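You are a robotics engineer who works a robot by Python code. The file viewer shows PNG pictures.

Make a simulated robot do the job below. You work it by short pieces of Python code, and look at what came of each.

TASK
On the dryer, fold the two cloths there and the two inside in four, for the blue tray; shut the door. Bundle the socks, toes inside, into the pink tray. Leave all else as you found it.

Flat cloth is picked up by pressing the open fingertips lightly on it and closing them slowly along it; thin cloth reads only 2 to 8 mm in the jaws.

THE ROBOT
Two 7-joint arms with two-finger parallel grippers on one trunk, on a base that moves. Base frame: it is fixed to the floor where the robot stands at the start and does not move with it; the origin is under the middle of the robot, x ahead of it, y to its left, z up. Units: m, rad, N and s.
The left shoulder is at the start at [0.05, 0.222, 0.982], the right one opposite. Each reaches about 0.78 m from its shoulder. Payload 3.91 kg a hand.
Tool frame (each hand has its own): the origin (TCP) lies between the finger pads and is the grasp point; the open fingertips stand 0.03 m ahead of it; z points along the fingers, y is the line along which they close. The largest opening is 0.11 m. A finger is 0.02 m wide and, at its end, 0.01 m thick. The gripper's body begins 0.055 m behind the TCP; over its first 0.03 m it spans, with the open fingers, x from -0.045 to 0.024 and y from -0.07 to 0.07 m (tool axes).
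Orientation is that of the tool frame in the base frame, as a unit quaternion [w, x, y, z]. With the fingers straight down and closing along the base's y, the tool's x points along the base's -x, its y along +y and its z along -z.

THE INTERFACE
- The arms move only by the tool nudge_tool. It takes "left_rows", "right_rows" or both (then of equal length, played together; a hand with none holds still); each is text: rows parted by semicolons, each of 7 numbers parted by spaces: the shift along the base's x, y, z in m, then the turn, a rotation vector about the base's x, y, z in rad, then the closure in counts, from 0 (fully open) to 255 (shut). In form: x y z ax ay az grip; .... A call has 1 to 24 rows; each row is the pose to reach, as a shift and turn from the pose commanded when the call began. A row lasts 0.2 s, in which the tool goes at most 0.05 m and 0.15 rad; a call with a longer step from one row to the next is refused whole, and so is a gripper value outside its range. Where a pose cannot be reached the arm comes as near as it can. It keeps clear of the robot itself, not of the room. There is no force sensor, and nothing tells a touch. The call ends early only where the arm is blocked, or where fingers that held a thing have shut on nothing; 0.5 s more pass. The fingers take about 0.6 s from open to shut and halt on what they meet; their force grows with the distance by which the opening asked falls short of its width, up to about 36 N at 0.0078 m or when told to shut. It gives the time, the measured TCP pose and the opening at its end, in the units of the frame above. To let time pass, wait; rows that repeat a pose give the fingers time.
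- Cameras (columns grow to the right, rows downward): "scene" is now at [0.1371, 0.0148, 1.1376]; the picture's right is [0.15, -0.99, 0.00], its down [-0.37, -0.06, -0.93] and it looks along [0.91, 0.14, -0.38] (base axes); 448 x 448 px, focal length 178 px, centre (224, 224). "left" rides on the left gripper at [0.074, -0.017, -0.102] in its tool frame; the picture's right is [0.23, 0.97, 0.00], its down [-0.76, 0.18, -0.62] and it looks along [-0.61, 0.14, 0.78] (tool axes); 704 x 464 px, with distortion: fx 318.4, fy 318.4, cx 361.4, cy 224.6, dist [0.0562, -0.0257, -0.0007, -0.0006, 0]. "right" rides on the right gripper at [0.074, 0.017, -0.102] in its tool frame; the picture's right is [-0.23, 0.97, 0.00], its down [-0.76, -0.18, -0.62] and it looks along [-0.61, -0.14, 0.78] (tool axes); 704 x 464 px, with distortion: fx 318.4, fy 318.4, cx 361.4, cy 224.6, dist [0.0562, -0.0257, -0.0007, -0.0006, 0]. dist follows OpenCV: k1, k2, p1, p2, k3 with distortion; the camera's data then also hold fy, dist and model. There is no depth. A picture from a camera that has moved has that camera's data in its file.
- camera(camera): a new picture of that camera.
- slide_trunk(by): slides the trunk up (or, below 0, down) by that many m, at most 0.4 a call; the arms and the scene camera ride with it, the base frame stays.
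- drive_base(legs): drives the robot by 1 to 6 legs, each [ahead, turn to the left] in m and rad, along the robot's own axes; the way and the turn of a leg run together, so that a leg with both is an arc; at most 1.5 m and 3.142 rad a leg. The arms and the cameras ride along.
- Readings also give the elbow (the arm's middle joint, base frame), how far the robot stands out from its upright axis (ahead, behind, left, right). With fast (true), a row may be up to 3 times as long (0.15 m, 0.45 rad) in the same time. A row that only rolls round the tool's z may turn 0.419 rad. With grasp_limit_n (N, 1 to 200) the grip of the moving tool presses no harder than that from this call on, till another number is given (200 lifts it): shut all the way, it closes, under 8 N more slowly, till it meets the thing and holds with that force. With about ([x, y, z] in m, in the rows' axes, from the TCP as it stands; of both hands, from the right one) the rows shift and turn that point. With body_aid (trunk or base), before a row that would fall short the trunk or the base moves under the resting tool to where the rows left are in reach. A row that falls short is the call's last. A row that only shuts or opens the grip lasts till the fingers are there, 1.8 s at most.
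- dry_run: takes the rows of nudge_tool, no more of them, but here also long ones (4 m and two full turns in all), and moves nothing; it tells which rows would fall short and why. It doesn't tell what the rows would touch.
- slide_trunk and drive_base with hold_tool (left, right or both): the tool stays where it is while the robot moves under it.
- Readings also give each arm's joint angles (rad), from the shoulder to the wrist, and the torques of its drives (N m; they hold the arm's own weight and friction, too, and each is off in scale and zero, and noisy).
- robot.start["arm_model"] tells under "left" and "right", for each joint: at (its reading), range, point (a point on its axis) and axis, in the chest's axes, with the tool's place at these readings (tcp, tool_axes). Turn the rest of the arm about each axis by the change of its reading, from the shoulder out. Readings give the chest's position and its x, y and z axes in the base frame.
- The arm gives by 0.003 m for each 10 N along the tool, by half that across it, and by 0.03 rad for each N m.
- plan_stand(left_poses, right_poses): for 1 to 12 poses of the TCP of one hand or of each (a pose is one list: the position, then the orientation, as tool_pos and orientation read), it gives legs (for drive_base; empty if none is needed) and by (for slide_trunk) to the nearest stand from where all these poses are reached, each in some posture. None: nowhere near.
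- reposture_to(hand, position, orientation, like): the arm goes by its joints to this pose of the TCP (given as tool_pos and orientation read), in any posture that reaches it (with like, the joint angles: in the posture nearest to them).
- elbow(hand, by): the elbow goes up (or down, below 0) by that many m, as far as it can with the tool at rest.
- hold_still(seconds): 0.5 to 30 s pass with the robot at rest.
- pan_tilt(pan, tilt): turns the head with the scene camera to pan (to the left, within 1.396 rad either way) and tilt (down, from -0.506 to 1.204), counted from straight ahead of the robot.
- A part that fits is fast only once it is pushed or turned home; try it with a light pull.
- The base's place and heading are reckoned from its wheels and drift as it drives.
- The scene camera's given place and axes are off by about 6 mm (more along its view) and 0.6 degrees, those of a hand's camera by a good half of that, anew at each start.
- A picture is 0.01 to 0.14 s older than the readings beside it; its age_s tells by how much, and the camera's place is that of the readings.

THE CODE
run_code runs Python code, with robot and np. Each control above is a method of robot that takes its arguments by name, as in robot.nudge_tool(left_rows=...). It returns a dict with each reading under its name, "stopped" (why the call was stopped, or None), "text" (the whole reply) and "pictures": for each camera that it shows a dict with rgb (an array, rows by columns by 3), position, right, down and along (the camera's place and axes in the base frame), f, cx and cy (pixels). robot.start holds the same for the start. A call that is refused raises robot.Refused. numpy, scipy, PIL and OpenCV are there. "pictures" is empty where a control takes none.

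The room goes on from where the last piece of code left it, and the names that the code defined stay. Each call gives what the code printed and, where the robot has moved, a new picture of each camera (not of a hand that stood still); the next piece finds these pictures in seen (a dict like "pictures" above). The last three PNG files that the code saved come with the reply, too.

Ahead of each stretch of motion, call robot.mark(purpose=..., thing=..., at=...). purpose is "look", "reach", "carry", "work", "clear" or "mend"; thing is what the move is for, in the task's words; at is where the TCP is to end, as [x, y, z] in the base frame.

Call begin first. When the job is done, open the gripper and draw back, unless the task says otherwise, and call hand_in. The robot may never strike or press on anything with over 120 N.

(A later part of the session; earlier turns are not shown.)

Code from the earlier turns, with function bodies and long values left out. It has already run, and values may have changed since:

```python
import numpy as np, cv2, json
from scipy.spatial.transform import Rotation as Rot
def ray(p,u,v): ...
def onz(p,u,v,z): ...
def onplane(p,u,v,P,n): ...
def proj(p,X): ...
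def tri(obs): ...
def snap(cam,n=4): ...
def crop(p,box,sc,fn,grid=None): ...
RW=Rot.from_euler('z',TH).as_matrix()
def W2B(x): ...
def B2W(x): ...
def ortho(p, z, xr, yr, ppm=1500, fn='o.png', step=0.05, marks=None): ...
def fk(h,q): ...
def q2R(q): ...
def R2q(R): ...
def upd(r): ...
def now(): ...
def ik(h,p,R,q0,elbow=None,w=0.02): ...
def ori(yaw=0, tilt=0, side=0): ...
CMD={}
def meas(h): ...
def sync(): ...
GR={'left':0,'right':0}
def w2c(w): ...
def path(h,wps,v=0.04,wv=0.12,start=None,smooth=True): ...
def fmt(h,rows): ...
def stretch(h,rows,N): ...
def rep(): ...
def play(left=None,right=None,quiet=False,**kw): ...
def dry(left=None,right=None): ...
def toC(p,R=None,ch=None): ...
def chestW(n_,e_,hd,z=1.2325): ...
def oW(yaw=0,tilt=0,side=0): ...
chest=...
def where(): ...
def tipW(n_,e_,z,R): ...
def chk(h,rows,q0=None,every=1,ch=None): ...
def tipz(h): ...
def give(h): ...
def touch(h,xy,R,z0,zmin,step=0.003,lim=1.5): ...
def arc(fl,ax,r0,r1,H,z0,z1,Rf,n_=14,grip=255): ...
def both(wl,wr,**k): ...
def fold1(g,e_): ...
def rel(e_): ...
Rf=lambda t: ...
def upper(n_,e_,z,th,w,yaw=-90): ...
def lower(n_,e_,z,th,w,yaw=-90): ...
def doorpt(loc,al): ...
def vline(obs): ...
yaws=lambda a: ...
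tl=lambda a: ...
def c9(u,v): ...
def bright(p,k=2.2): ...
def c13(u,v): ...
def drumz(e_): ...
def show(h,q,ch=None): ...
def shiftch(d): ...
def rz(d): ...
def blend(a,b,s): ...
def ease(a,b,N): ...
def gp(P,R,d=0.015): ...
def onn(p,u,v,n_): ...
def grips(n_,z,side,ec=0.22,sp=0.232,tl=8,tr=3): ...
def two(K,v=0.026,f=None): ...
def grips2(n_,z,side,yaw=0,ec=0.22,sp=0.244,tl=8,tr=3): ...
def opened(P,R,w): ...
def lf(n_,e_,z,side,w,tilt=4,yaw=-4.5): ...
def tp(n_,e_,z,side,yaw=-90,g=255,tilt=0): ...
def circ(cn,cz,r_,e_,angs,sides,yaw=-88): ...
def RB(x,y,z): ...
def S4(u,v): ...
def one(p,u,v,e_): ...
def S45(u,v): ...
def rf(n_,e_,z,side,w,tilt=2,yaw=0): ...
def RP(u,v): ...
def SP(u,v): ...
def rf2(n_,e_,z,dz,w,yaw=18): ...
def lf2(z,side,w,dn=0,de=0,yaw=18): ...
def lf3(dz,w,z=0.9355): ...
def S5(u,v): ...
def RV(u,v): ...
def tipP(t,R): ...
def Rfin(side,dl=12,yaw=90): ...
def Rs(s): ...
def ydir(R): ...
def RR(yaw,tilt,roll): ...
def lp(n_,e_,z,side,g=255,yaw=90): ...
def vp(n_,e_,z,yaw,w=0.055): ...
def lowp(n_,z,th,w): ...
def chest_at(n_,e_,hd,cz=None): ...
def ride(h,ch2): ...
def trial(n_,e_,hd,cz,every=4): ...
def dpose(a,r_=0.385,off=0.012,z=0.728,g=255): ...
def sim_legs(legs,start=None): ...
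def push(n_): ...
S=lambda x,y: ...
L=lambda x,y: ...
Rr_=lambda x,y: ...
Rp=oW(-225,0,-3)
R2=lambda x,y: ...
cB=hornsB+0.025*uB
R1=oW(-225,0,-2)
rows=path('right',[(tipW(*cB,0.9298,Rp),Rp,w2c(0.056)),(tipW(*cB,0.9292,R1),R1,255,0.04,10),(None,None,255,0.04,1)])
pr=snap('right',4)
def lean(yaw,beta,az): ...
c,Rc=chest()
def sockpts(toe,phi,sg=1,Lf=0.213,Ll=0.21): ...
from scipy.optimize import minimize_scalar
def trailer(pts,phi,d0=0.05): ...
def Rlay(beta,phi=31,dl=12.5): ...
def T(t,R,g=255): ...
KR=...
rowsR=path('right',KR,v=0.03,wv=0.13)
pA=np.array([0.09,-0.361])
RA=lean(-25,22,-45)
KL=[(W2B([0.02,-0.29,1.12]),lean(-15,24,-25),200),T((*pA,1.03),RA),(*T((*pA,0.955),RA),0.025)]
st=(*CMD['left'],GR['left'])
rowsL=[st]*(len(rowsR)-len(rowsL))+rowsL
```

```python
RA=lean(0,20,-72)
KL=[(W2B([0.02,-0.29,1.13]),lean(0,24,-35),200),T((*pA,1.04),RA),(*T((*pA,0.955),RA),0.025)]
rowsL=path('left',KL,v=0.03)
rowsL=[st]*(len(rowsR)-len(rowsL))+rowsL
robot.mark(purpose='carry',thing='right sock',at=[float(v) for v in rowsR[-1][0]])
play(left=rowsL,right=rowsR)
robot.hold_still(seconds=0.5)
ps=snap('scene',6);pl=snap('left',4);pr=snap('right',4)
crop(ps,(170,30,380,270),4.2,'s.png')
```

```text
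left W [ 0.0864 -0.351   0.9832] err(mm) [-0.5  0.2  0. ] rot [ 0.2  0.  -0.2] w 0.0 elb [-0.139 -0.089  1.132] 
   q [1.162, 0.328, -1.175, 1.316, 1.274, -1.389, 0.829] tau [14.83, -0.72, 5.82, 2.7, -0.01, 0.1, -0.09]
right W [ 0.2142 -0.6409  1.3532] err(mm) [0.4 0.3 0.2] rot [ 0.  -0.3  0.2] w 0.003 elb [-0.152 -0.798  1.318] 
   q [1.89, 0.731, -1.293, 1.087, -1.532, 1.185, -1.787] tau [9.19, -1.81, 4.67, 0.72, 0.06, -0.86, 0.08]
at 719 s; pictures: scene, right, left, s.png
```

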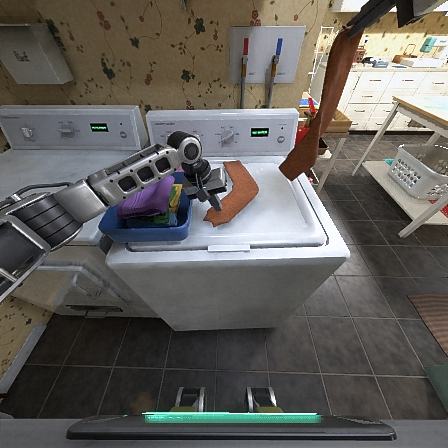

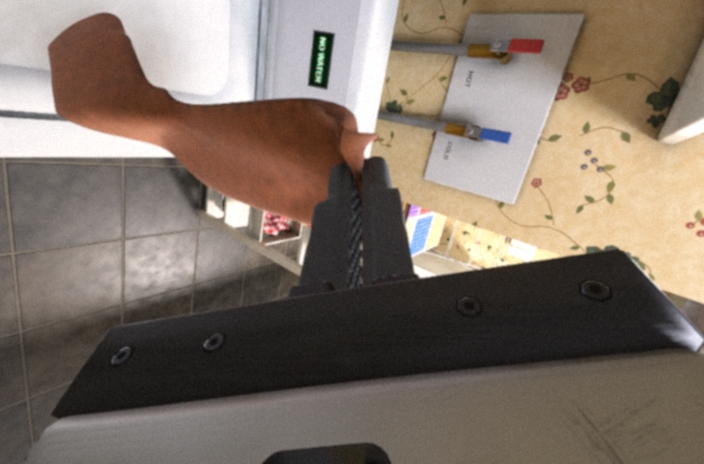

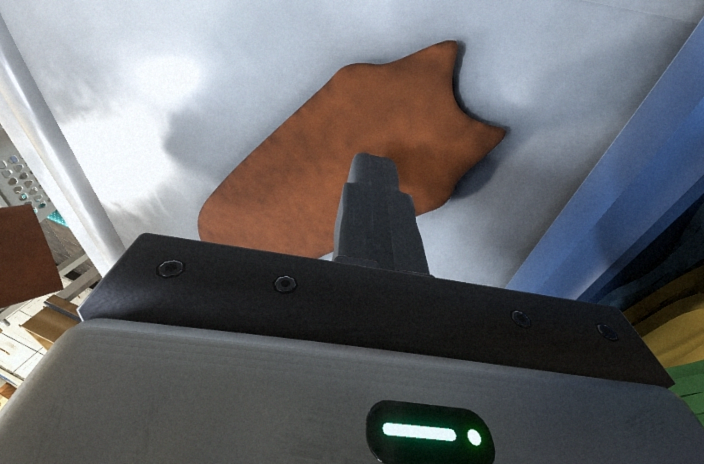

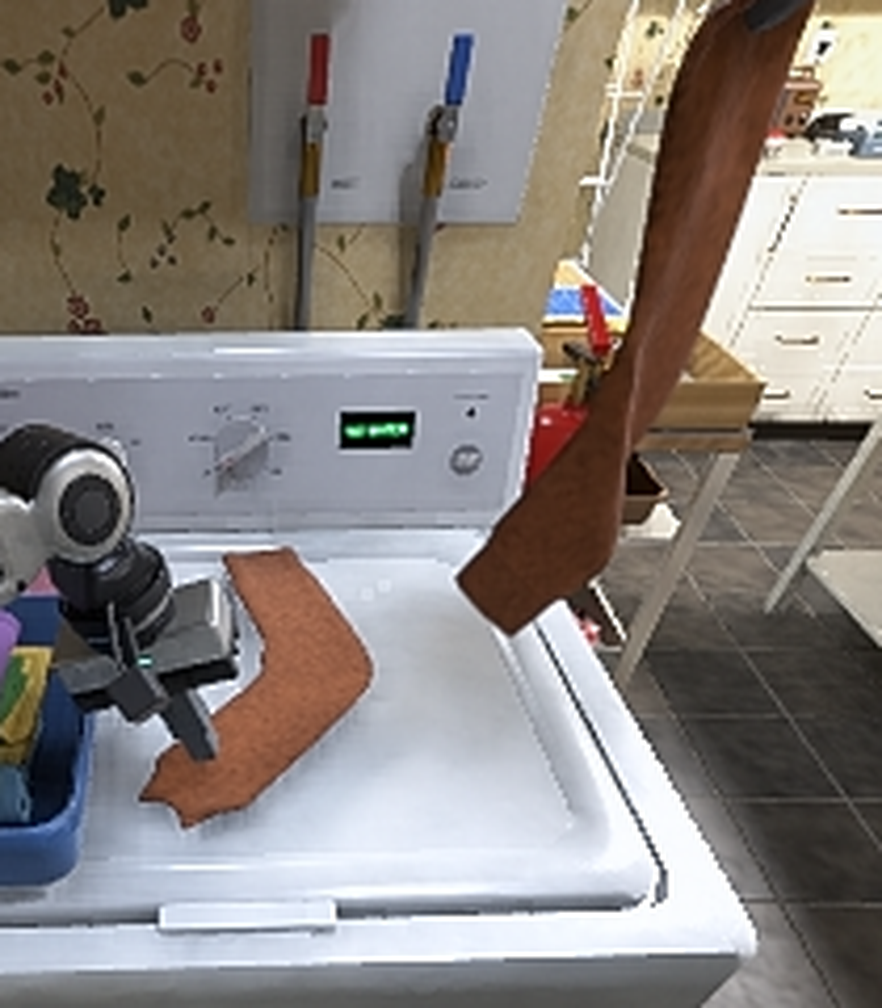

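```python
def drop(R,hx=0.008,hy=0.008): return abs(R[2,0])*hx+abs(R[2,1])*hy
print(drop(RA))
robot.mark(purpose='reach',thing='left sock',at=[float(v) for v in tipW(*pA,0.934,RA)])
z=touch('left',pA,RA,0.938,0.926,step=0.003,lim=1.3)
```

```text
0.0034477641817621313
cmd 0.9380 tip 0.9378 give -0.2 [14.3, -1.53, 5.14, 2.33, -0.01, 0.2, -0.09] [ 0.2  0.1 -0.2]
cmd 0.9350 tip 0.9349 give -0.1 [14.09, -0.72, 5.18, 2.58, -0.03, 0.04, -0.12] [ 0.2  0.  -0. ]
cmd 0.9320 tip 0.9346 give 2.6 [12.36, -1.41, 4.08, 1.89, -0.11, 0.0, -0.23] [-0.   0.1 -0. ]
at 721 s; pictures: scene, left
```

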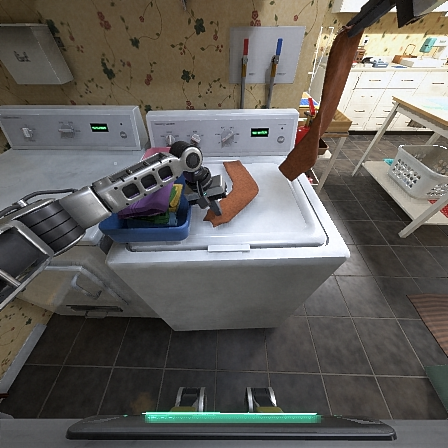

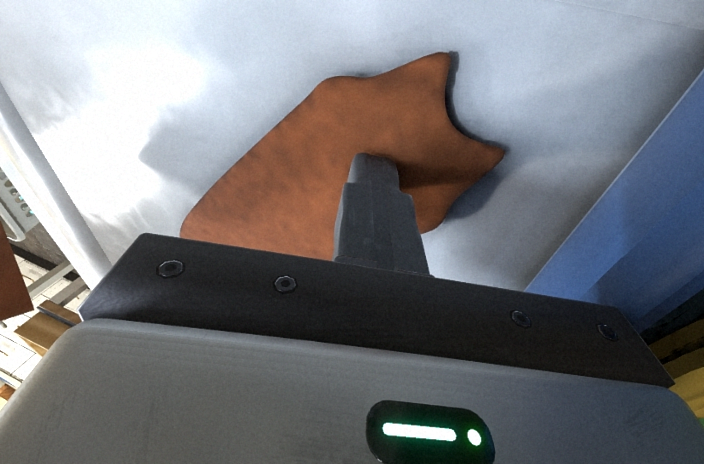

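```python
o=trailer([(0.09,-0.361),(0.06,-0.37),(0.04,-0.395),(0.03,-0.44),(0.032,-0.50),(0.055,-0.62)],-34.5,d0=0.045)
idx=list(range(3,len(o),4));idx[-1]=len(o)-1
rows=[]
for i in idx:
    p_,ph=o[i];s=i/(len(o)-1)
    R=lean(ph+34.5,20+20*s,-72+27*s);rows.append((tipW(*p_,0.9297+drop(R),R),R,255))
chk('left',rows,every=3)
r=dry(left=rows)
if 'every row' in r['text']:
    robot.mark(purpose='work',thing='left sock',at=[float(v) for v in rows[-1][0]])
    play(left=rows)
    ps=snap('scene',6);pl=snap('left',4);pr=snap('right',4)
    ortho(ps,0.933,(-0.08,0.42),(-0.76,-0.22),1700,'o.png',0.05);
```

```text
phi 31.1 toe [ 0.016 -0.643] heel [ 0.199 -0.533] cuff [ 0.232 -0.326]
0 [ 0.074 -0.355  0.961] [ 1.1   0.35 -1.18  1.38  1.23 -1.34  0.89] err 0.0000 0.000 elb [-0.15 -0.08  1.12]
3 [ 0.034 -0.388  0.961] [ 1.02  0.37 -1.18  1.59  1.11 -1.3   1.25] err 0.0000 0.000 elb [-0.16 -0.08  1.1 ]
6 [ 0.023 -0.441  0.96 ] [ 0.97  0.25 -1.18  1.6   0.95 -1.27  1.58] err 0.0000 0.000 elb [-0.16 -0.11  1.08]
9 [ 0.025 -0.496  0.96 ] [ 0.93  0.1  -1.18  1.52  0.78 -1.24  1.86] err 0.0000 0.000 elb [-0.16 -0.16  1.07]
12 [ 0.033 -0.554  0.96 ] [ 0.9  -0.08 -1.17  1.36  0.61 -1.19  2.12] err 0.0000 0.000 elb [-0.16 -0.21  1.06]
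14 [ 0.041 -0.606  0.959] [ 0.89 -0.26 -1.16  1.16  0.46 -1.1   2.33] err 0.0000 0.000 elb [-0.17 -0.26  1.07]
every row is in reach
left W [ 0.0407 -0.6068  0.9613] err(mm) [-0.6 -0.5  2. ] rot [ 0.  -0.2  0.1] w 0.0 elb [-0.17  -0.263  1.07 ] 
   q [0.906, -0.257, -1.18, 1.169, 0.473, -1.103, 2.354] tau [9.3, -5.48, 2.15, 3.68, -0.21, 0.11, -0.04]
right W [ 0.2138 -0.6408  1.3535] err(mm) [-0.   0.3  0.5] rot [ 0.  -0.3  0.2] w 0.003 elb [-0.152 -0.798  1.318] 
   q [1.89, 0.731, -1.293, 1.087, -1.532, 1.187, -1.785] tau [9.45, -1.38, 4.54, 0.81, 0.04, -0.96, 0.08]
at 725 s; pictures: scene, left, o.png
```

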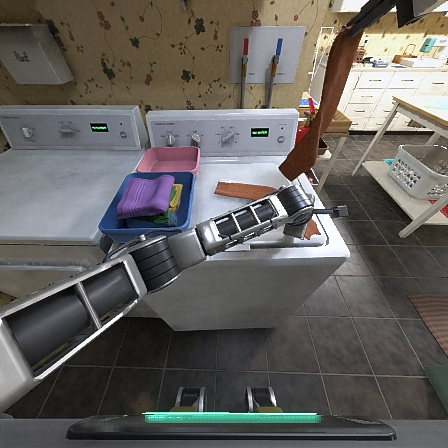

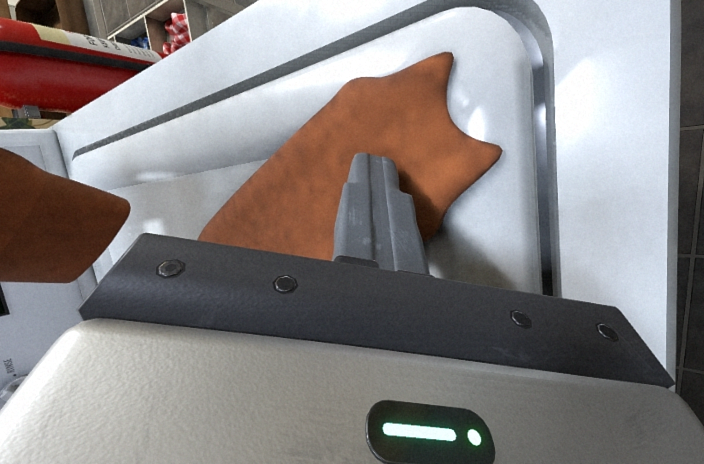

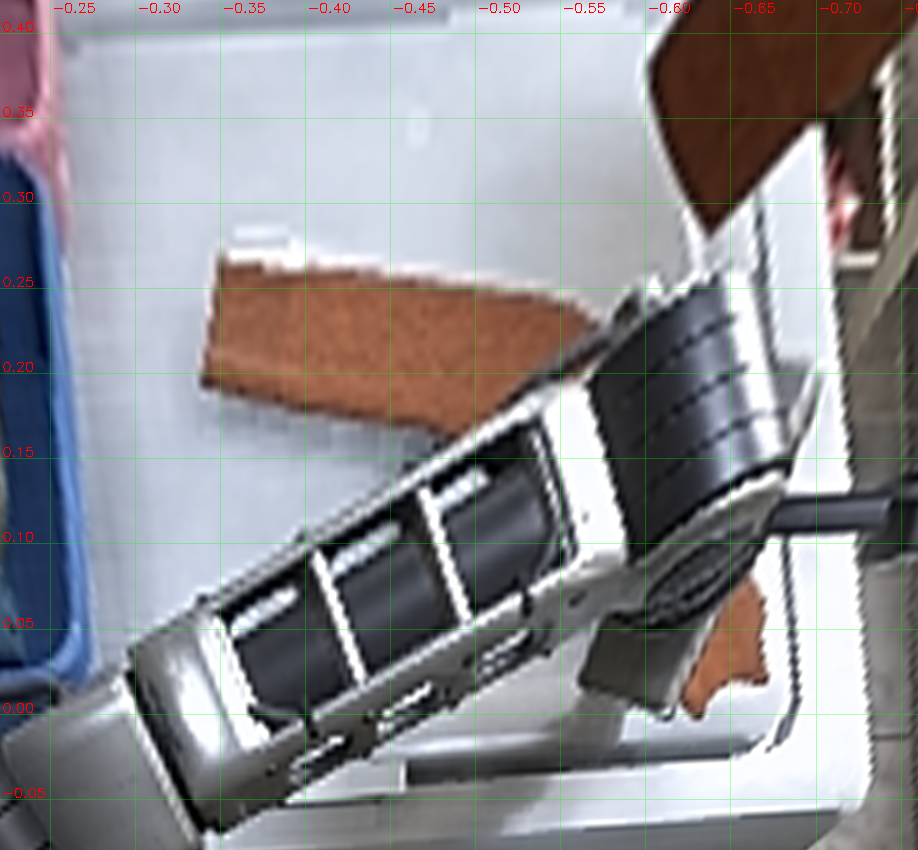

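```python
P,R=CMD['left']
pk=(W2B([0.0,-0.25,1.14]),oW(-40,20,0),w2c(0.05))
rows=path('left',[(P+RW@np.array([-0.005,0.008,0.025]),R,255,0.015),(W2B([0.0,-0.46,1.08]),lean(20,32,-45),220),pk],v=0.04,wv=0.14)
r=dry(left=rows)
if 'every row' in r['text']:
    robot.mark(purpose='clear',thing='left sock',at=[float(v) for v in pk[0]])
    play(left=rows)
    ps=snap('scene',8);pl=snap('left',4);pr=snap('right',4)
    ortho(ps,0.933,(-0.08,0.42),(-0.76,-0.22),1700,'o.png',0.05);
    crop(bright(ps,1.3),(265,15,385,195),5.5,'s.png')
    crop(bright(pr,1.3),(20,0,400,240),2.7,'r.png')
```

```text
every row is in reach
left W [ 0.0002 -0.2495  1.1405] err(mm) [0.2 0.5 0.5] rot [ 0.  -0.2 -0.1] w 0.05 elb [-0.183  0.017  1.196] 
   q [1.335, 0.733, -1.002, 1.948, 1.412, -1.693, 0.374] tau [12.61, -0.23, 5.74, 0.05, -0.33, 0.07, -0.14]
right W [ 0.2143 -0.6412  1.353 ] err(mm) [ 0.5 -0.  -0. ] rot [ 0.2 -0.1  0.2] w 0.003 elb [-0.152 -0.798  1.318] 
   q [1.89, 0.733, -1.293, 1.089, -1.532, 1.187, -1.785] tau [9.82, -1.56, 4.39, 0.96, 0.01, -0.95, 0.09]
at 730 s; pictures: scene, left, o.png, s.png, r.png
```

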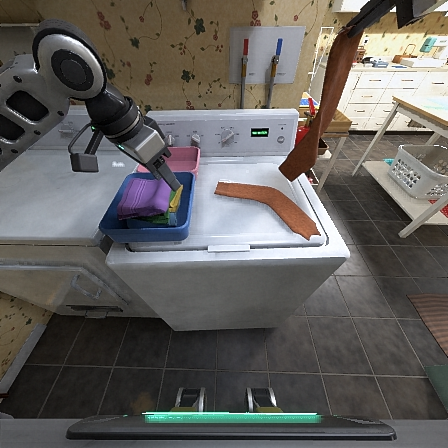

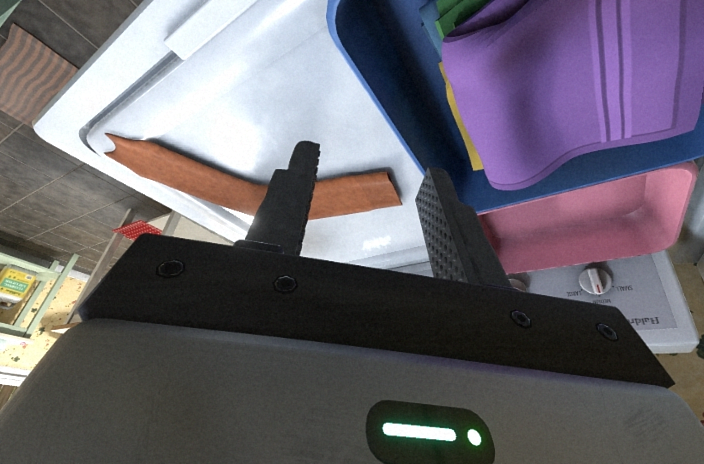

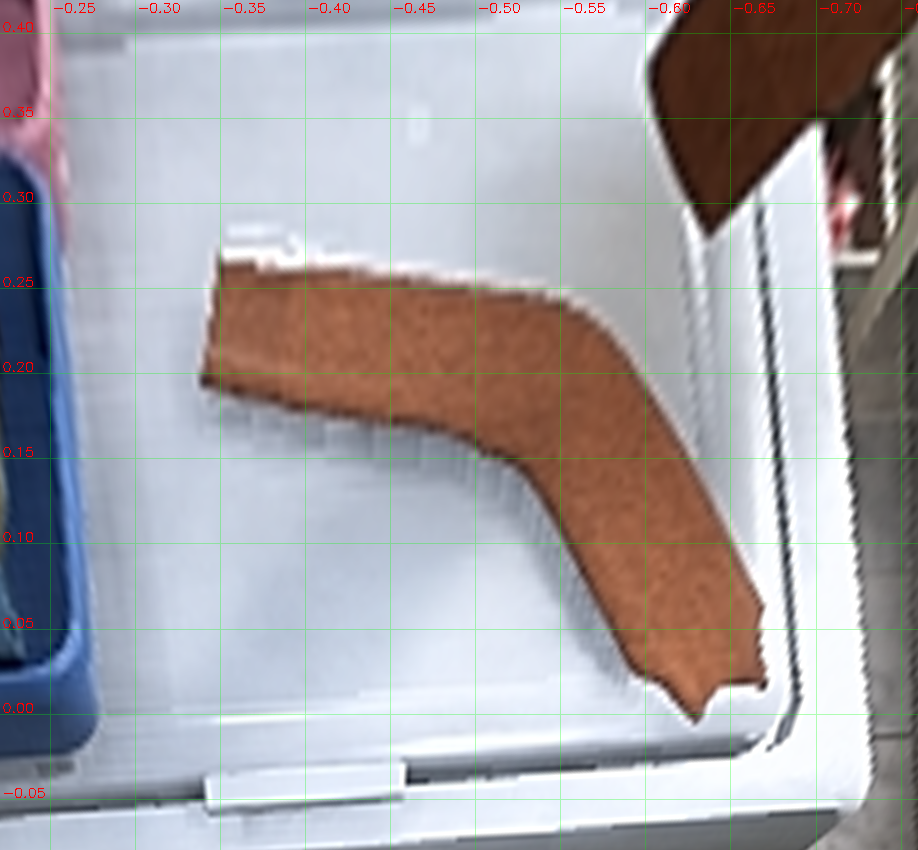

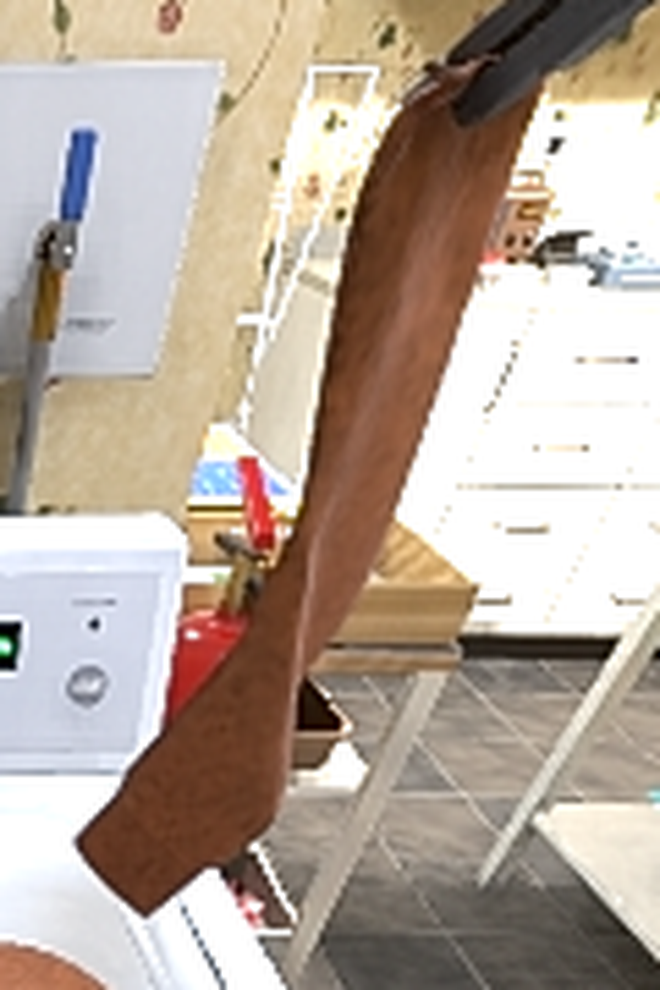

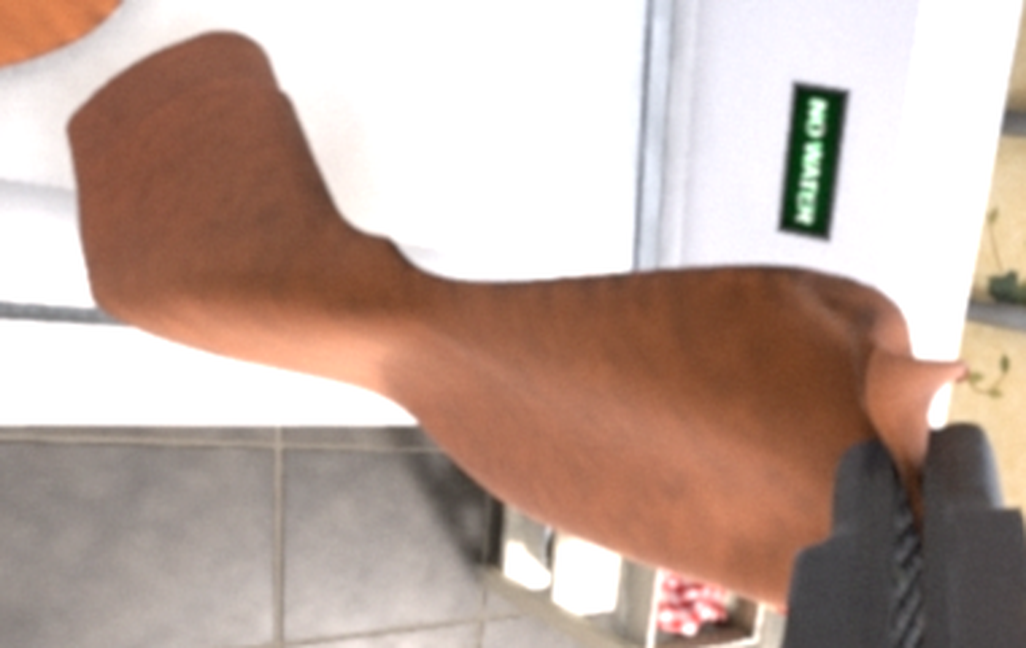

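```python
S=lambda x,y:(ps,265+x/5.5,15+y/5.5)
Q=lambda x,y:(pr,20+x/2.7,y/2.7)
for nm,obs in [('cuff near',[S(145,915),Q(68,128)]),('cuff far',[S(78,845),Q(255,40)]),('cuff far2',[S(78,845),Q(225,30)]),('kink',[S(275,820),Q(95,300)]),('notch',[S(128,780),Q(283,92)]),('bump',[S(240,650),Q(385,238)]),('crossing',[S(310,540),Q(410,320)]),('outer',[S(390,520),Q(480,490)])]:
    X,er=tri(obs);print(nm,B2W(X).round(3),np.round(er[0],4))
print(B2W(pr['position']),B2W(ps['position']))
```

```text
cuff near [ 0.211 -0.606  0.985] 0.002
cuff far [ 0.254 -0.564  1.008] 0.004
cuff far2 [ 0.245 -0.563  1.013] 0.0021
kink [ 0.198 -0.654  1.06 ] 0.003
notch [ 0.244 -0.581  1.058] 0.0032
bump [ 0.239 -0.618  1.135] 0.0043
crossing [ 0.222 -0.631  1.192] 0.0001
outer [ 0.239 -0.672  1.196] 0.0008
[ 0.1093 -0.6115  1.4181] [-0.3197 -0.3989  1.3524]
at 730 s; pictures: none, as the robot has not moved
```

```python
Rh=RW@rz(25)@RW.T@Rlay(52)
tR=np.array([0.02,-0.555,1.385])
rowsR=path('right',[T(tR,Rh)],v=0.025,wv=0.08)
chk('right',rowsR,every=3)
t0=np.array([0.235,-0.63,1.335])
def moved(X): return tR+rz(25)@(np.array(X)-t0)
Ci=moved([0.249,-0.564,1.01]);Co=moved([0.211,-0.606,0.985]);Ni=moved([0.244,-0.581,1.058]);print(Ci,Co,Ni)
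def frame(z,y):
    z=z/np.linalg.norm(z);y=y-z*(y@z);y/=np.linalg.norm(y);return RW@np.stack([np.cross(y,z),y,z],1)
wd=(Co-Ci)/np.linalg.norm(Co-Ci);ax_=(Ni-Ci)/np.linalg.norm(Ni-Ci);nrm=np.cross(wd,ax_);nrm*=np.sign(nrm[0]);print(wd,ax_,nrm)
Rc_=frame(wd,nrm)
gp_=Ci+0.016*ax_+0.028*wd
rowsL=path('left',[T(gp_-0.07*wd,Rc_,w2c(0.06))],v=0.03)
q=chk('left',rowsL,every=3)
q=chk('left',[T(gp_,Rc_),T((0.2,-0.38,1.1),oW(-110,25,15)),T((0.218,-0.357,0.945),oW(-99,15,45))],q0=q)
```

```text
0 [ 0.191 -0.634  1.359] [ 1.9   0.78 -1.28  1.2  -1.51  1.21 -1.76] err 0.0000 0.000 elb [-0.16 -0.81  1.32]
3 [ 0.121 -0.611  1.375] [ 1.92  0.9  -1.22  1.45 -1.4   1.28 -1.73] err 0.0000 0.000 elb [-0.19 -0.84  1.31]
6 [ 0.052 -0.589  1.392] [ 1.96  0.98 -1.16  1.63 -1.27  1.35 -1.7 ] err 0.0000 0.000 elb [-0.21 -0.85  1.32]
8 [ 0.005 -0.574  1.403] [ 1.99  1.01 -1.11  1.73 -1.18  1.38 -1.68] err 0.0000 0.000 elb [-0.21 -0.86  1.32]
[ 0.0048 -0.4893  1.06  ] [-0.0119 -0.5434  1.035 ] [ 0.0074 -0.5068  1.108 ]
[-0.2696 -0.8742 -0.4038] [ 0.0518 -0.3424  0.9381] [ 0.9584 -0.232  -0.1376]
0 [ 0.002 -0.267  1.137] [ 1.29  0.72 -0.98  1.94  1.44 -1.62  0.29] err 0.0000 0.000 elb [-0.18  0.01  1.19]
3 [ 0.009 -0.316  1.127] [ 1.18  0.66 -0.92  1.85  1.54 -1.42 -0.01] err 0.0000 0.000 elb [-0.18 -0.    1.16]
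6 [ 0.016 -0.366  1.117] [ 1.07  0.53 -0.87  1.69  1.68 -1.32 -0.38] err 0.0000 0.000 elb [-0.17 -0.03  1.12]
9 [ 0.023 -0.415  1.107] [ 1.01  0.33 -0.82  1.42  1.85 -1.36 -0.81] err 0.0000 0.000 elb [-0.16 -0.09  1.1 ]
10 [ 0.025 -0.432  1.104] [ 1.01  0.25 -0.81  1.31  1.9  -1.4  -0.95] err 0.0000 0.000 elb [-0.15 -0.11  1.1 ]
0 [ 0.006 -0.493  1.076] [ 0.97  0.14 -0.88  1.3   1.81 -1.29 -0.94] err 0.0000 0.000 elb [-0.15 -0.14  1.08]
1 [ 0.197 -0.366  1.126] [ 1.63 -0.15 -1.1   0.15  1.57 -1.46 -1.63] err 0.0013 0.006 elb [-0.11 -0.23  1.27]
2 [ 0.198 -0.348  0.965] [ 0.98  0.24 -1.04  1.19  0.61 -0.88 -0.81] err 0.0000 0.000 elb [-0.16 -0.12  1.08]
at 730 s; pictures: none, as the robot has not moved
```

```python
for u,v in [(176,331),(270,328),(225,329.5)]: print(B2W(onz(ps,u,v,0.0)).round(3))
for u,v in [(178,388),(203,388),(247,388),(272,388)]: print(B2W(onz(ps,u,v,0.09)).round(3))
crop(bright(ps,2),(140,300,310,430),5,'s.png')
x,y,h=sim_legs([[0.03,-0.40]])
ch2=chest_at(x,y,np.degrees(h));print(B2W(ch2[0]+ch2[1]@[0.05,0.2222,0]),B2W(ch2[0]+ch2[1]@[0.05,-0.2222,0]))
chk('left',[T(gp_,Rc_),T((0.25,-0.43,1.1),lean(-110,45,-20)),T((0.325,-0.424,1.06),lean(-110,50,-20)),T((0.218,-0.357,0.945),oW(-99,15,45))],q0=np.array([1.0,0.5,-0.9,1.5,1.6,-1.3,-0.6]),ch=ch2)
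chk('right',[T(tR,Rh),T((0.157,-0.69,1.06),Rlay(45)),T((0.05,-0.624,0.945),Rlay(45))],ch=ch2);
```

```text
[-0.092 -0.07   0.   ]
[-0.045 -0.694 -0.   ]
[-0.068 -0.394  0.   ]
[-0.363 -0.161  0.09 ]
[-0.357 -0.291  0.09 ]
[-0.346 -0.52   0.09 ]
[-0.34  -0.651  0.09 ]
-0.412 -0.409 -20.1
[-0.2887 -0.2181  1.2396] [-0.4422 -0.6351  1.2396]
0 [ 0.006 -0.493  1.076] [ 0.64  0.74 -0.64  1.9   1.81 -1.07 -0.7 ] err 0.0000 0.000 elb [-0.08 -0.09  1.07]
1 [ 0.23  -0.423  1.121] [ 1.19  0.69 -0.97  1.67  0.72 -1.38 -0.78] err 0.0000 0.000 elb [-0.01 -0.13  1.16]
2 [ 0.303 -0.416  1.079] [ 1.15  0.63 -1.    1.36  0.65 -1.07 -0.9 ] err 0.0000 0.000 elb [-0.01 -0.15  1.15]
3 [ 0.198 -0.348  0.965] [ 0.69  0.92 -0.91  1.8   0.51 -0.97 -0.39] err 0.0000 0.000 elb [-0.09 -0.05  1.1 ]
0 [ 0.005 -0.574  1.403] [ 1.92  0.52 -1.1   1.5  -1.15  1.29 -1.83] err 0.0000 0.000 elb [-0.26 -0.85  1.34]
1 [ 0.138 -0.7    1.081] [ 1.43  0.6  -1.44  1.4  -1.68  0.79 -1.81] err 0.0000 0.000 elb [-0.25 -0.86  1.21]
2 [ 0.031 -0.634  0.966] [ 1.04  0.73 -1.4   1.86 -2.32  0.75 -1.33] err 0.0000 0.000 elb [-0.31 -0.88  1.12]
at 730 s; pictures: s.png
```

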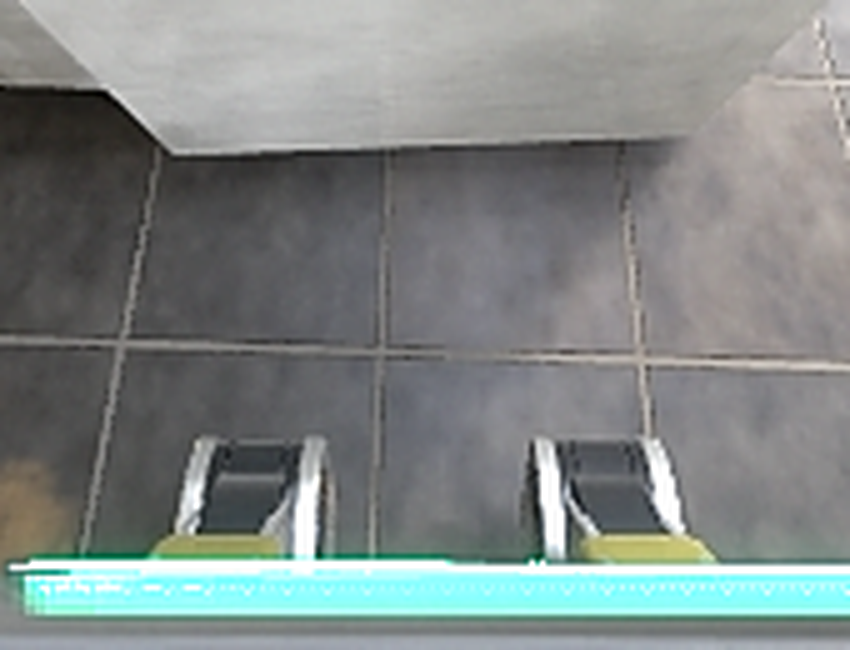

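```python
robot.mark(purpose='carry',thing='right sock',at=[float(v) for v in rowsR[-1][0]])
play(right=rowsR,quiet=True)
r=upd(robot.drive_base(legs=[[0.0,-0.40]],hold_tool='right'));print(r['stopped']);sync();rep();where()
ps=snap('scene',8);pl=snap('left',4);pr=snap('right',4)
crop(bright(ps,1.2),(130,0,330,260),3.8,'s.png')
```

```text
None
left W [ 0.0254 -0.4322  1.1401] err(mm) [0. 0. 0.] rot [0. 0. 0.] w 0.05 elb [-0.04  -0.116  1.197] 
   q [1.346, 0.735, -1.011, 1.946, 1.419, -1.688, 0.374] tau [11.23, 0.68, 5.13, 0.26, -0.26, 0.16, -0.06]
right W [ 0.0062 -0.5721  1.4028] err(mm) [0. 0. 0.] rot [0. 0. 0.] w 0.003 elb [-0.273 -0.827  1.344] 
   q [1.934, 0.464, -1.14, 1.363, -1.138, 1.293, -1.927] tau [8.42, -0.15, 4.74, -1.37, 0.15, -0.87, 0.07]
base [-0.4407 -0.4026  0.    ] -19.9228217179515 chest z 1.2386
at 737 s; pictures: scene, right, left, s.png
```

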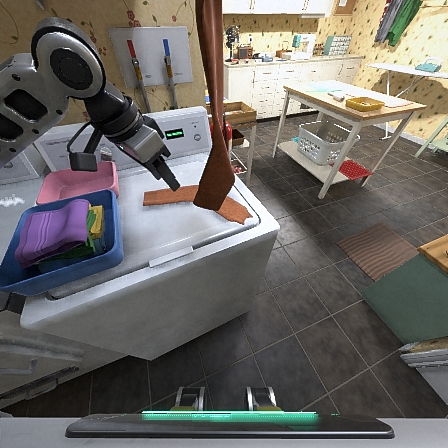

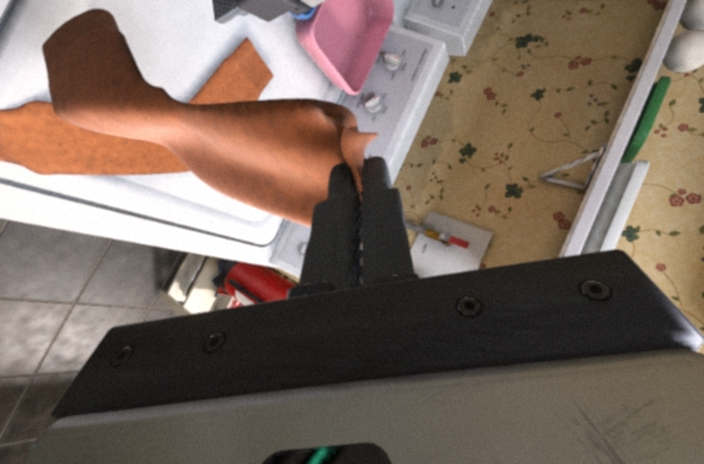

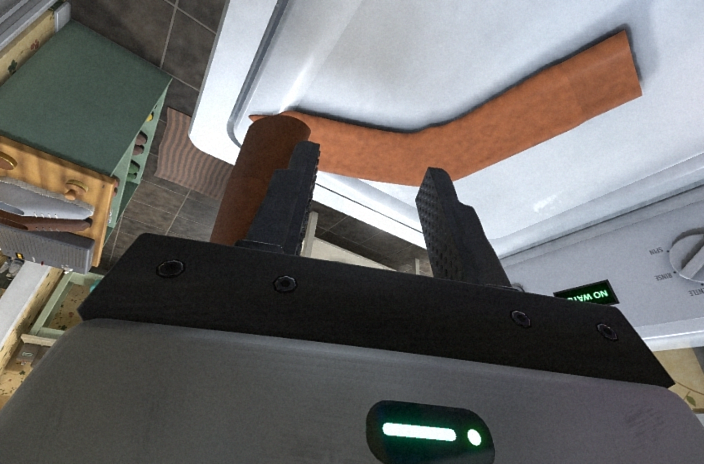

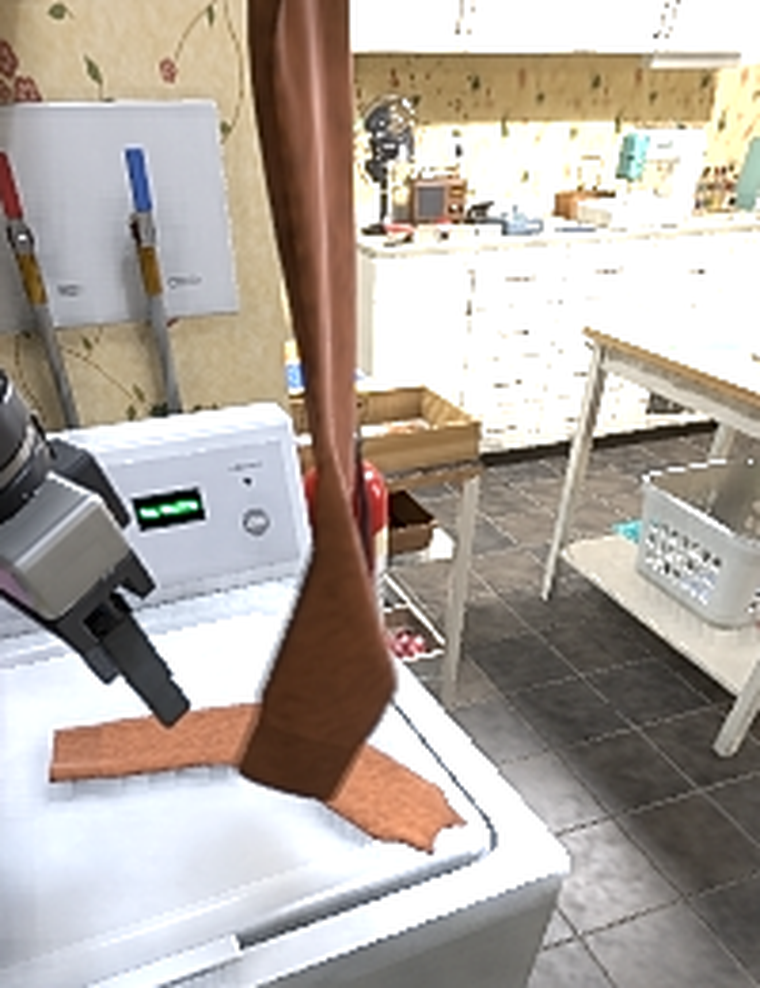

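```python
crop(bright(pl,1.6),(190,90,340,260),6,'l.png')
crop(bright(ps,1.6),(180,150,245,220),13,'s.png')
crop(bright(pr,1.4),(20,0,200,150),5,'r.png')
for nm,obs in [('outer',[(ps,217.6,210.5),(pr,43,45)]),('instep',[(ps,193.2,202.1),(pr,110,11)]),('instep',[(ps,193.2,202.1),(pr,116,17)]),('band inst',[(ps,198,187),(pr,124,36)])]:
    X,er=tri(obs);print(nm,B2W(X).round(3),np.round(er[0],4),proj(pl,X))
```

```text
outer [-0.013 -0.542  1.03 ] 0.0009 [[238.0364 128.7332]]
instep [ 0.004 -0.486  1.062] 0.0013 [[285.8605 127.4398]]
instep [ 0.01  -0.486  1.057] 0.002 [[297.2222 127.5498]]
band inst [ 0.011 -0.504  1.097] 0.0008 [[270.8041 192.053 ]]
at 737 s; pictures: l.png, s.png, r.png
```

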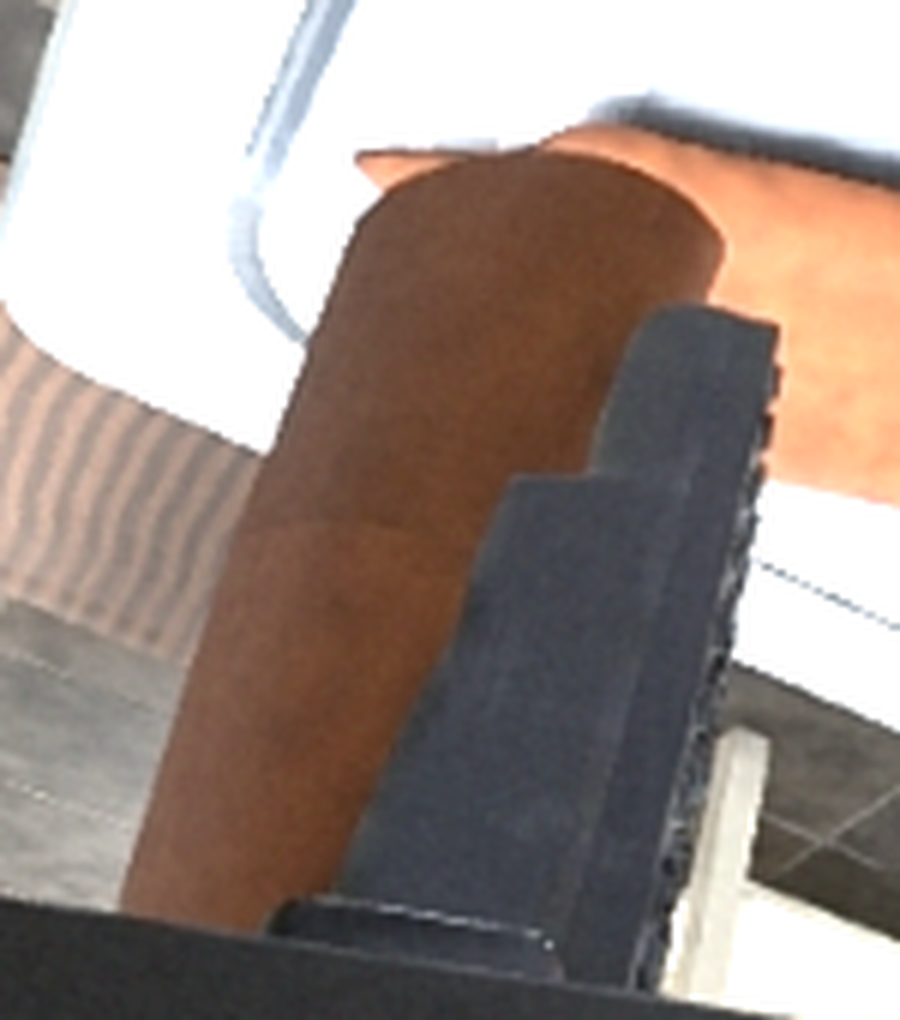

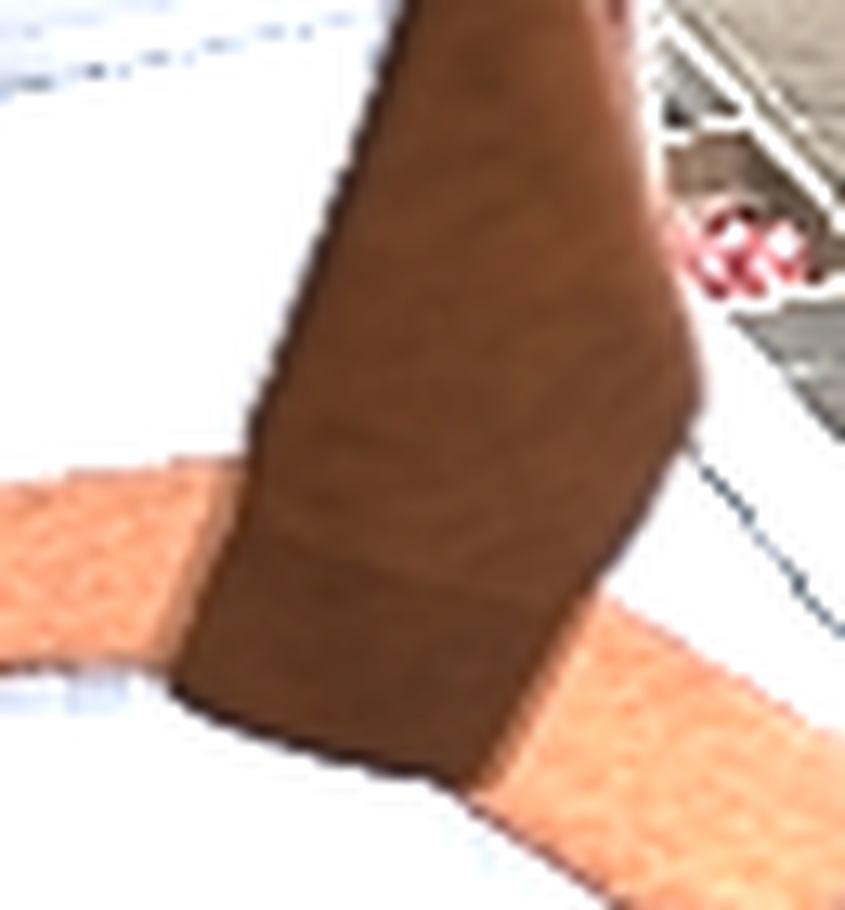

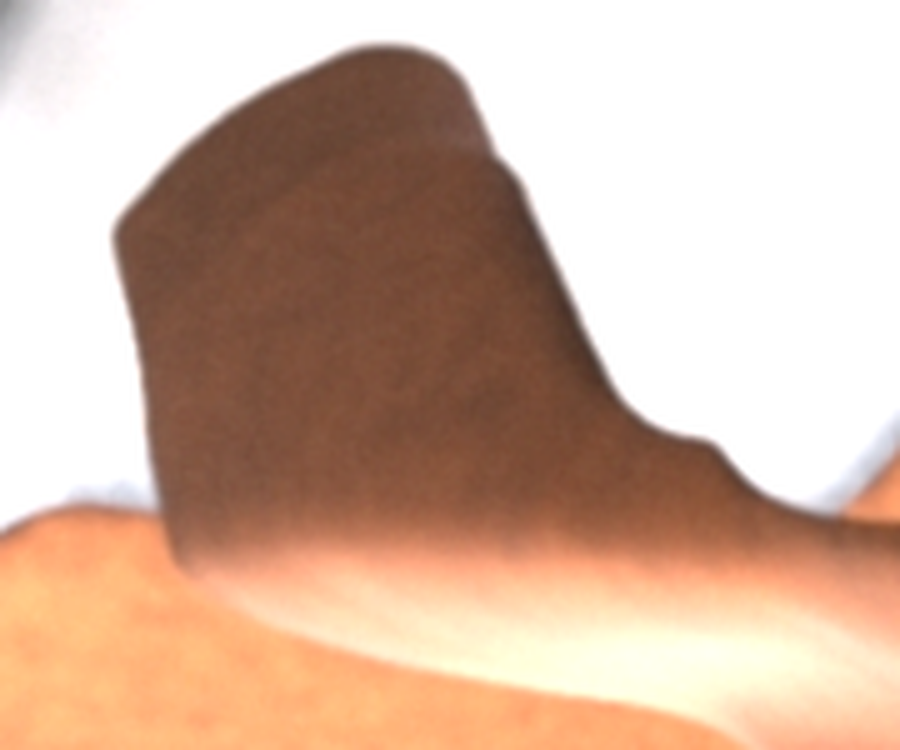

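```python
Ci,er=tri([(ps,193.5,201),(pr,114,19),(pl,310,130)]);Ci=B2W(Ci);print(Ci,er)
ax_=np.array([0.05,-0.38,0.92]);ax_/=np.linalg.norm(ax_)
h_=np.array([np.cos(np.radians(-125)),np.sin(np.radians(-125)),0]);wd=h_-ax_*(h_@ax_);wd/=np.linalg.norm(wd);nrm=np.cross(wd,ax_);nrm*=np.sign(nrm[0]);print(wd,nrm)
Rc_=frame(wd,nrm)
gp_=Ci+0.018*ax_+0.028*wd
rowsL=path('left',[T(gp_-0.065*wd,Rc_,w2c(0.065))],v=0.02,wv=0.12)
chk('left',rowsL,every=3)
r=dry(left=rowsL)
if 'every row' in r['text']:
    robot.mark(purpose='reach',thing='right sock',at=[float(v) for v in T(gp_,Rc_)[0]])
    play(left=rowsL)
    ps=snap('scene',6);pl=snap('left',4);pr=snap('right',4)
    crop(bright(pl,1.4),(200,40,540,280),3,'l.png')
    print(proj(pl,W2B(Ci)))
```

```text
[ 0.0155 -0.487   1.0531] [0.0028563640429481135, 0.003712043825793793, 0.0034016397948694412]
[-0.613  -0.7415 -0.2729] [ 0.7885 -0.5521 -0.2709]
0 [ 0.028 -0.433  1.136] [ 1.29  0.77 -0.97  1.94  1.46 -1.61  0.27] err 0.0000 0.000 elb [-0.05 -0.1   1.19]
3 [ 0.036 -0.436  1.123] [ 1.13  0.83 -0.86  1.84  1.65 -1.42 -0.1 ] err 0.0000 0.000 elb [-0.06 -0.08  1.16]
6 [ 0.044 -0.439  1.11 ] [ 0.99  0.79 -0.76  1.66  1.88 -1.39 -0.51] err 0.0000 0.000 elb [-0.07 -0.09  1.13]
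9 [ 0.052 -0.442  1.097] [ 0.92  0.67 -0.69  1.4   2.08 -1.52 -0.89] err 0.0000 0.000 elb [-0.07 -0.12  1.1 ]
11 [ 0.058 -0.444  1.088] [ 0.93  0.56 -0.67  1.17  2.17 -1.68 -1.11] err 0.0000 0.000 elb [-0.07 -0.15  1.1 ]
every row is in reach
left W [ 0.0577 -0.4441  1.0875] err(mm) [ 0.2  0.1 -0.5] rot [-0.3  0.3  0.2] w 0.0651 elb [-0.065 -0.146  1.096] 
   q [0.923, 0.567, -0.67, 1.171, 2.182, -1.674, -1.115] tau [13.43, 2.39, 3.95, 3.12, 0.71, 0.04, -0.09]
right W [ 0.0063 -0.5723  1.4027] err(mm) [ 0.  -0.2 -0.1] rot [ 0.   0.  -0.1] w 0.003 elb [-0.273 -0.827  1.344] 
   q [1.934, 0.464, -1.14, 1.363, -1.138, 1.293, -1.925] tau [8.64, 0.17, 4.62, -1.21, 0.14, -0.9, 0.05]
[[367.516  111.7641]]
at 740 s; pictures: scene, left, l.png
```

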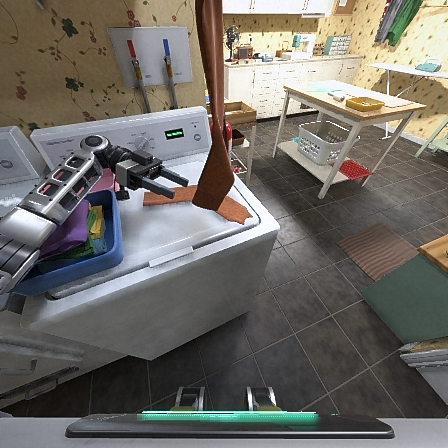

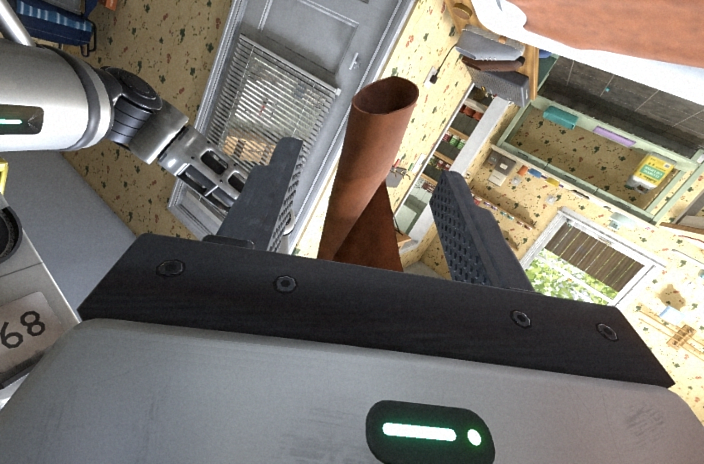

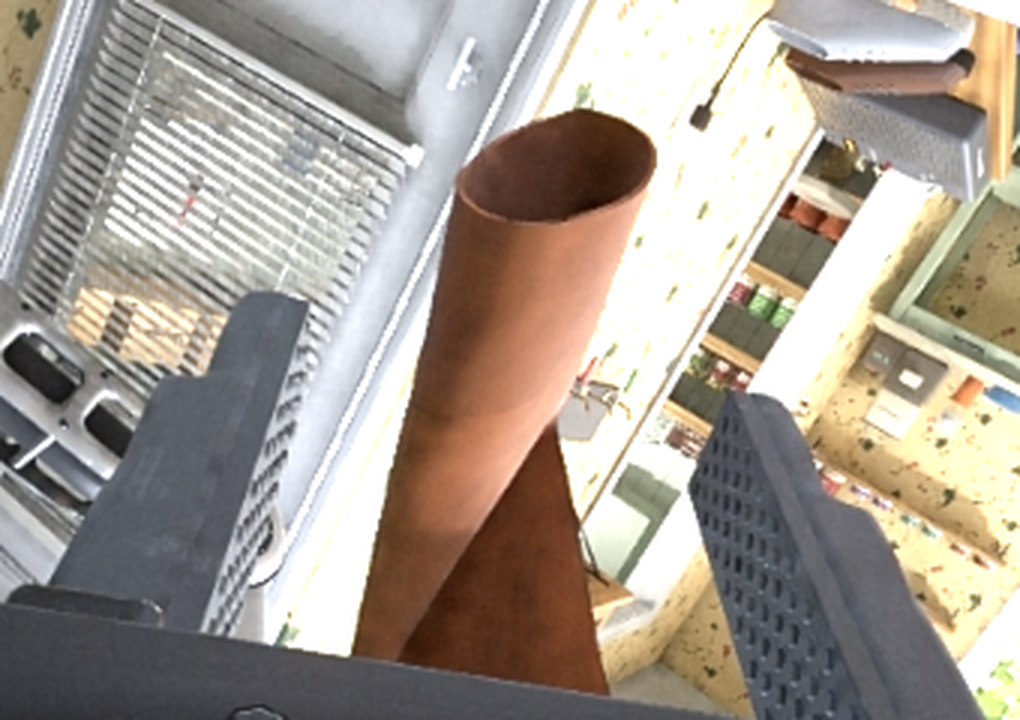

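```python
Ci,er=tri([(ps,193.2,202),(pl,377,114)]);Ci=B2W(Ci);print(Ci,er)
Co,er=tri([(ps,217.6,210.5),(pl,396,77)]);Co=B2W(Co);print(Co,er)
for uv in [(352,103),(418,92)]:
    o,d=ray(pl,*uv);o=B2W(o);d=d@RW;m=(Ci+Co)/2;s=((m-o)@ax_)/(d@ax_);print((o+s*d).round(3))
wd=(Co-Ci);wd-=ax_*(wd@ax_);wd/=np.linalg.norm(wd);nrm=np.cross(wd,ax_);nrm*=np.sign(nrm[0]);print(wd,nrm,np.degrees(np.arctan2(wd[1],wd[0])))
```

```text
[ 0.0187 -0.4893  1.0506] [0.0015813651869462063, 0.0015813651869464316]
[-0.0089 -0.5443  1.0255] [9.193995067406927e-05, 9.19399506740974e-05]
[ 0.009 -0.48   1.053]
[ 0.012 -0.54   1.028]
[-0.413  -0.8495 -0.3284] [ 0.9094 -0.3647 -0.2001] -115.92618133562699
at 740 s; pictures: none, as the robot has not moved
```

```python
Ci=np.array([0.017,-0.487,1.052]);Rc_=frame(wd,nrm)
gp_=Ci+0.019*ax_+0.027*wd
rows=path('left',[T(gp_-0.035*wd,Rc_,w2c(0.065)),T(gp_,Rc_,w2c(0.06)),(None,None,255,0.03,6),(None,None,255,0.03,1)],v=0.016)
play(left=rows)
ps=snap('scene',6);pl=snap('left',4);pr=snap('right',4)
crop(bright(pl,1.4),(200,40,540,280),3,'l.png')
ortho(ps,0.933,(-0.08,0.42),(-0.76,-0.22),1700,'o.png',0.05);
```

```text
left W [ 0.0194 -0.4919  1.0703] err(mm) [ 0.2 -0.2 -0.2] rot [0.  0.  0.1] w 0.003 elb [-0.09  -0.12   1.072] 
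   q [0.768, 0.634, -0.695, 1.553, 2.037, -1.251, -0.953] tau [11.74, 1.44, 4.92, 3.59, 0.62, 0.24, -0.09]
right W [ 0.0061 -0.5721  1.4027] err(mm) [-0.1 -0.1 -0.1] rot [0. 0. 0.] w 0.003 elb [-0.272 -0.828  1.344] 
   q [1.932, 0.466, -1.14, 1.367, -1.138, 1.292, -1.925] tau [8.72, 0.17, 4.53, -1.14, 0.12, -0.92, 0.1]
at 748 s; pictures: scene, left, l.png, o.png
```

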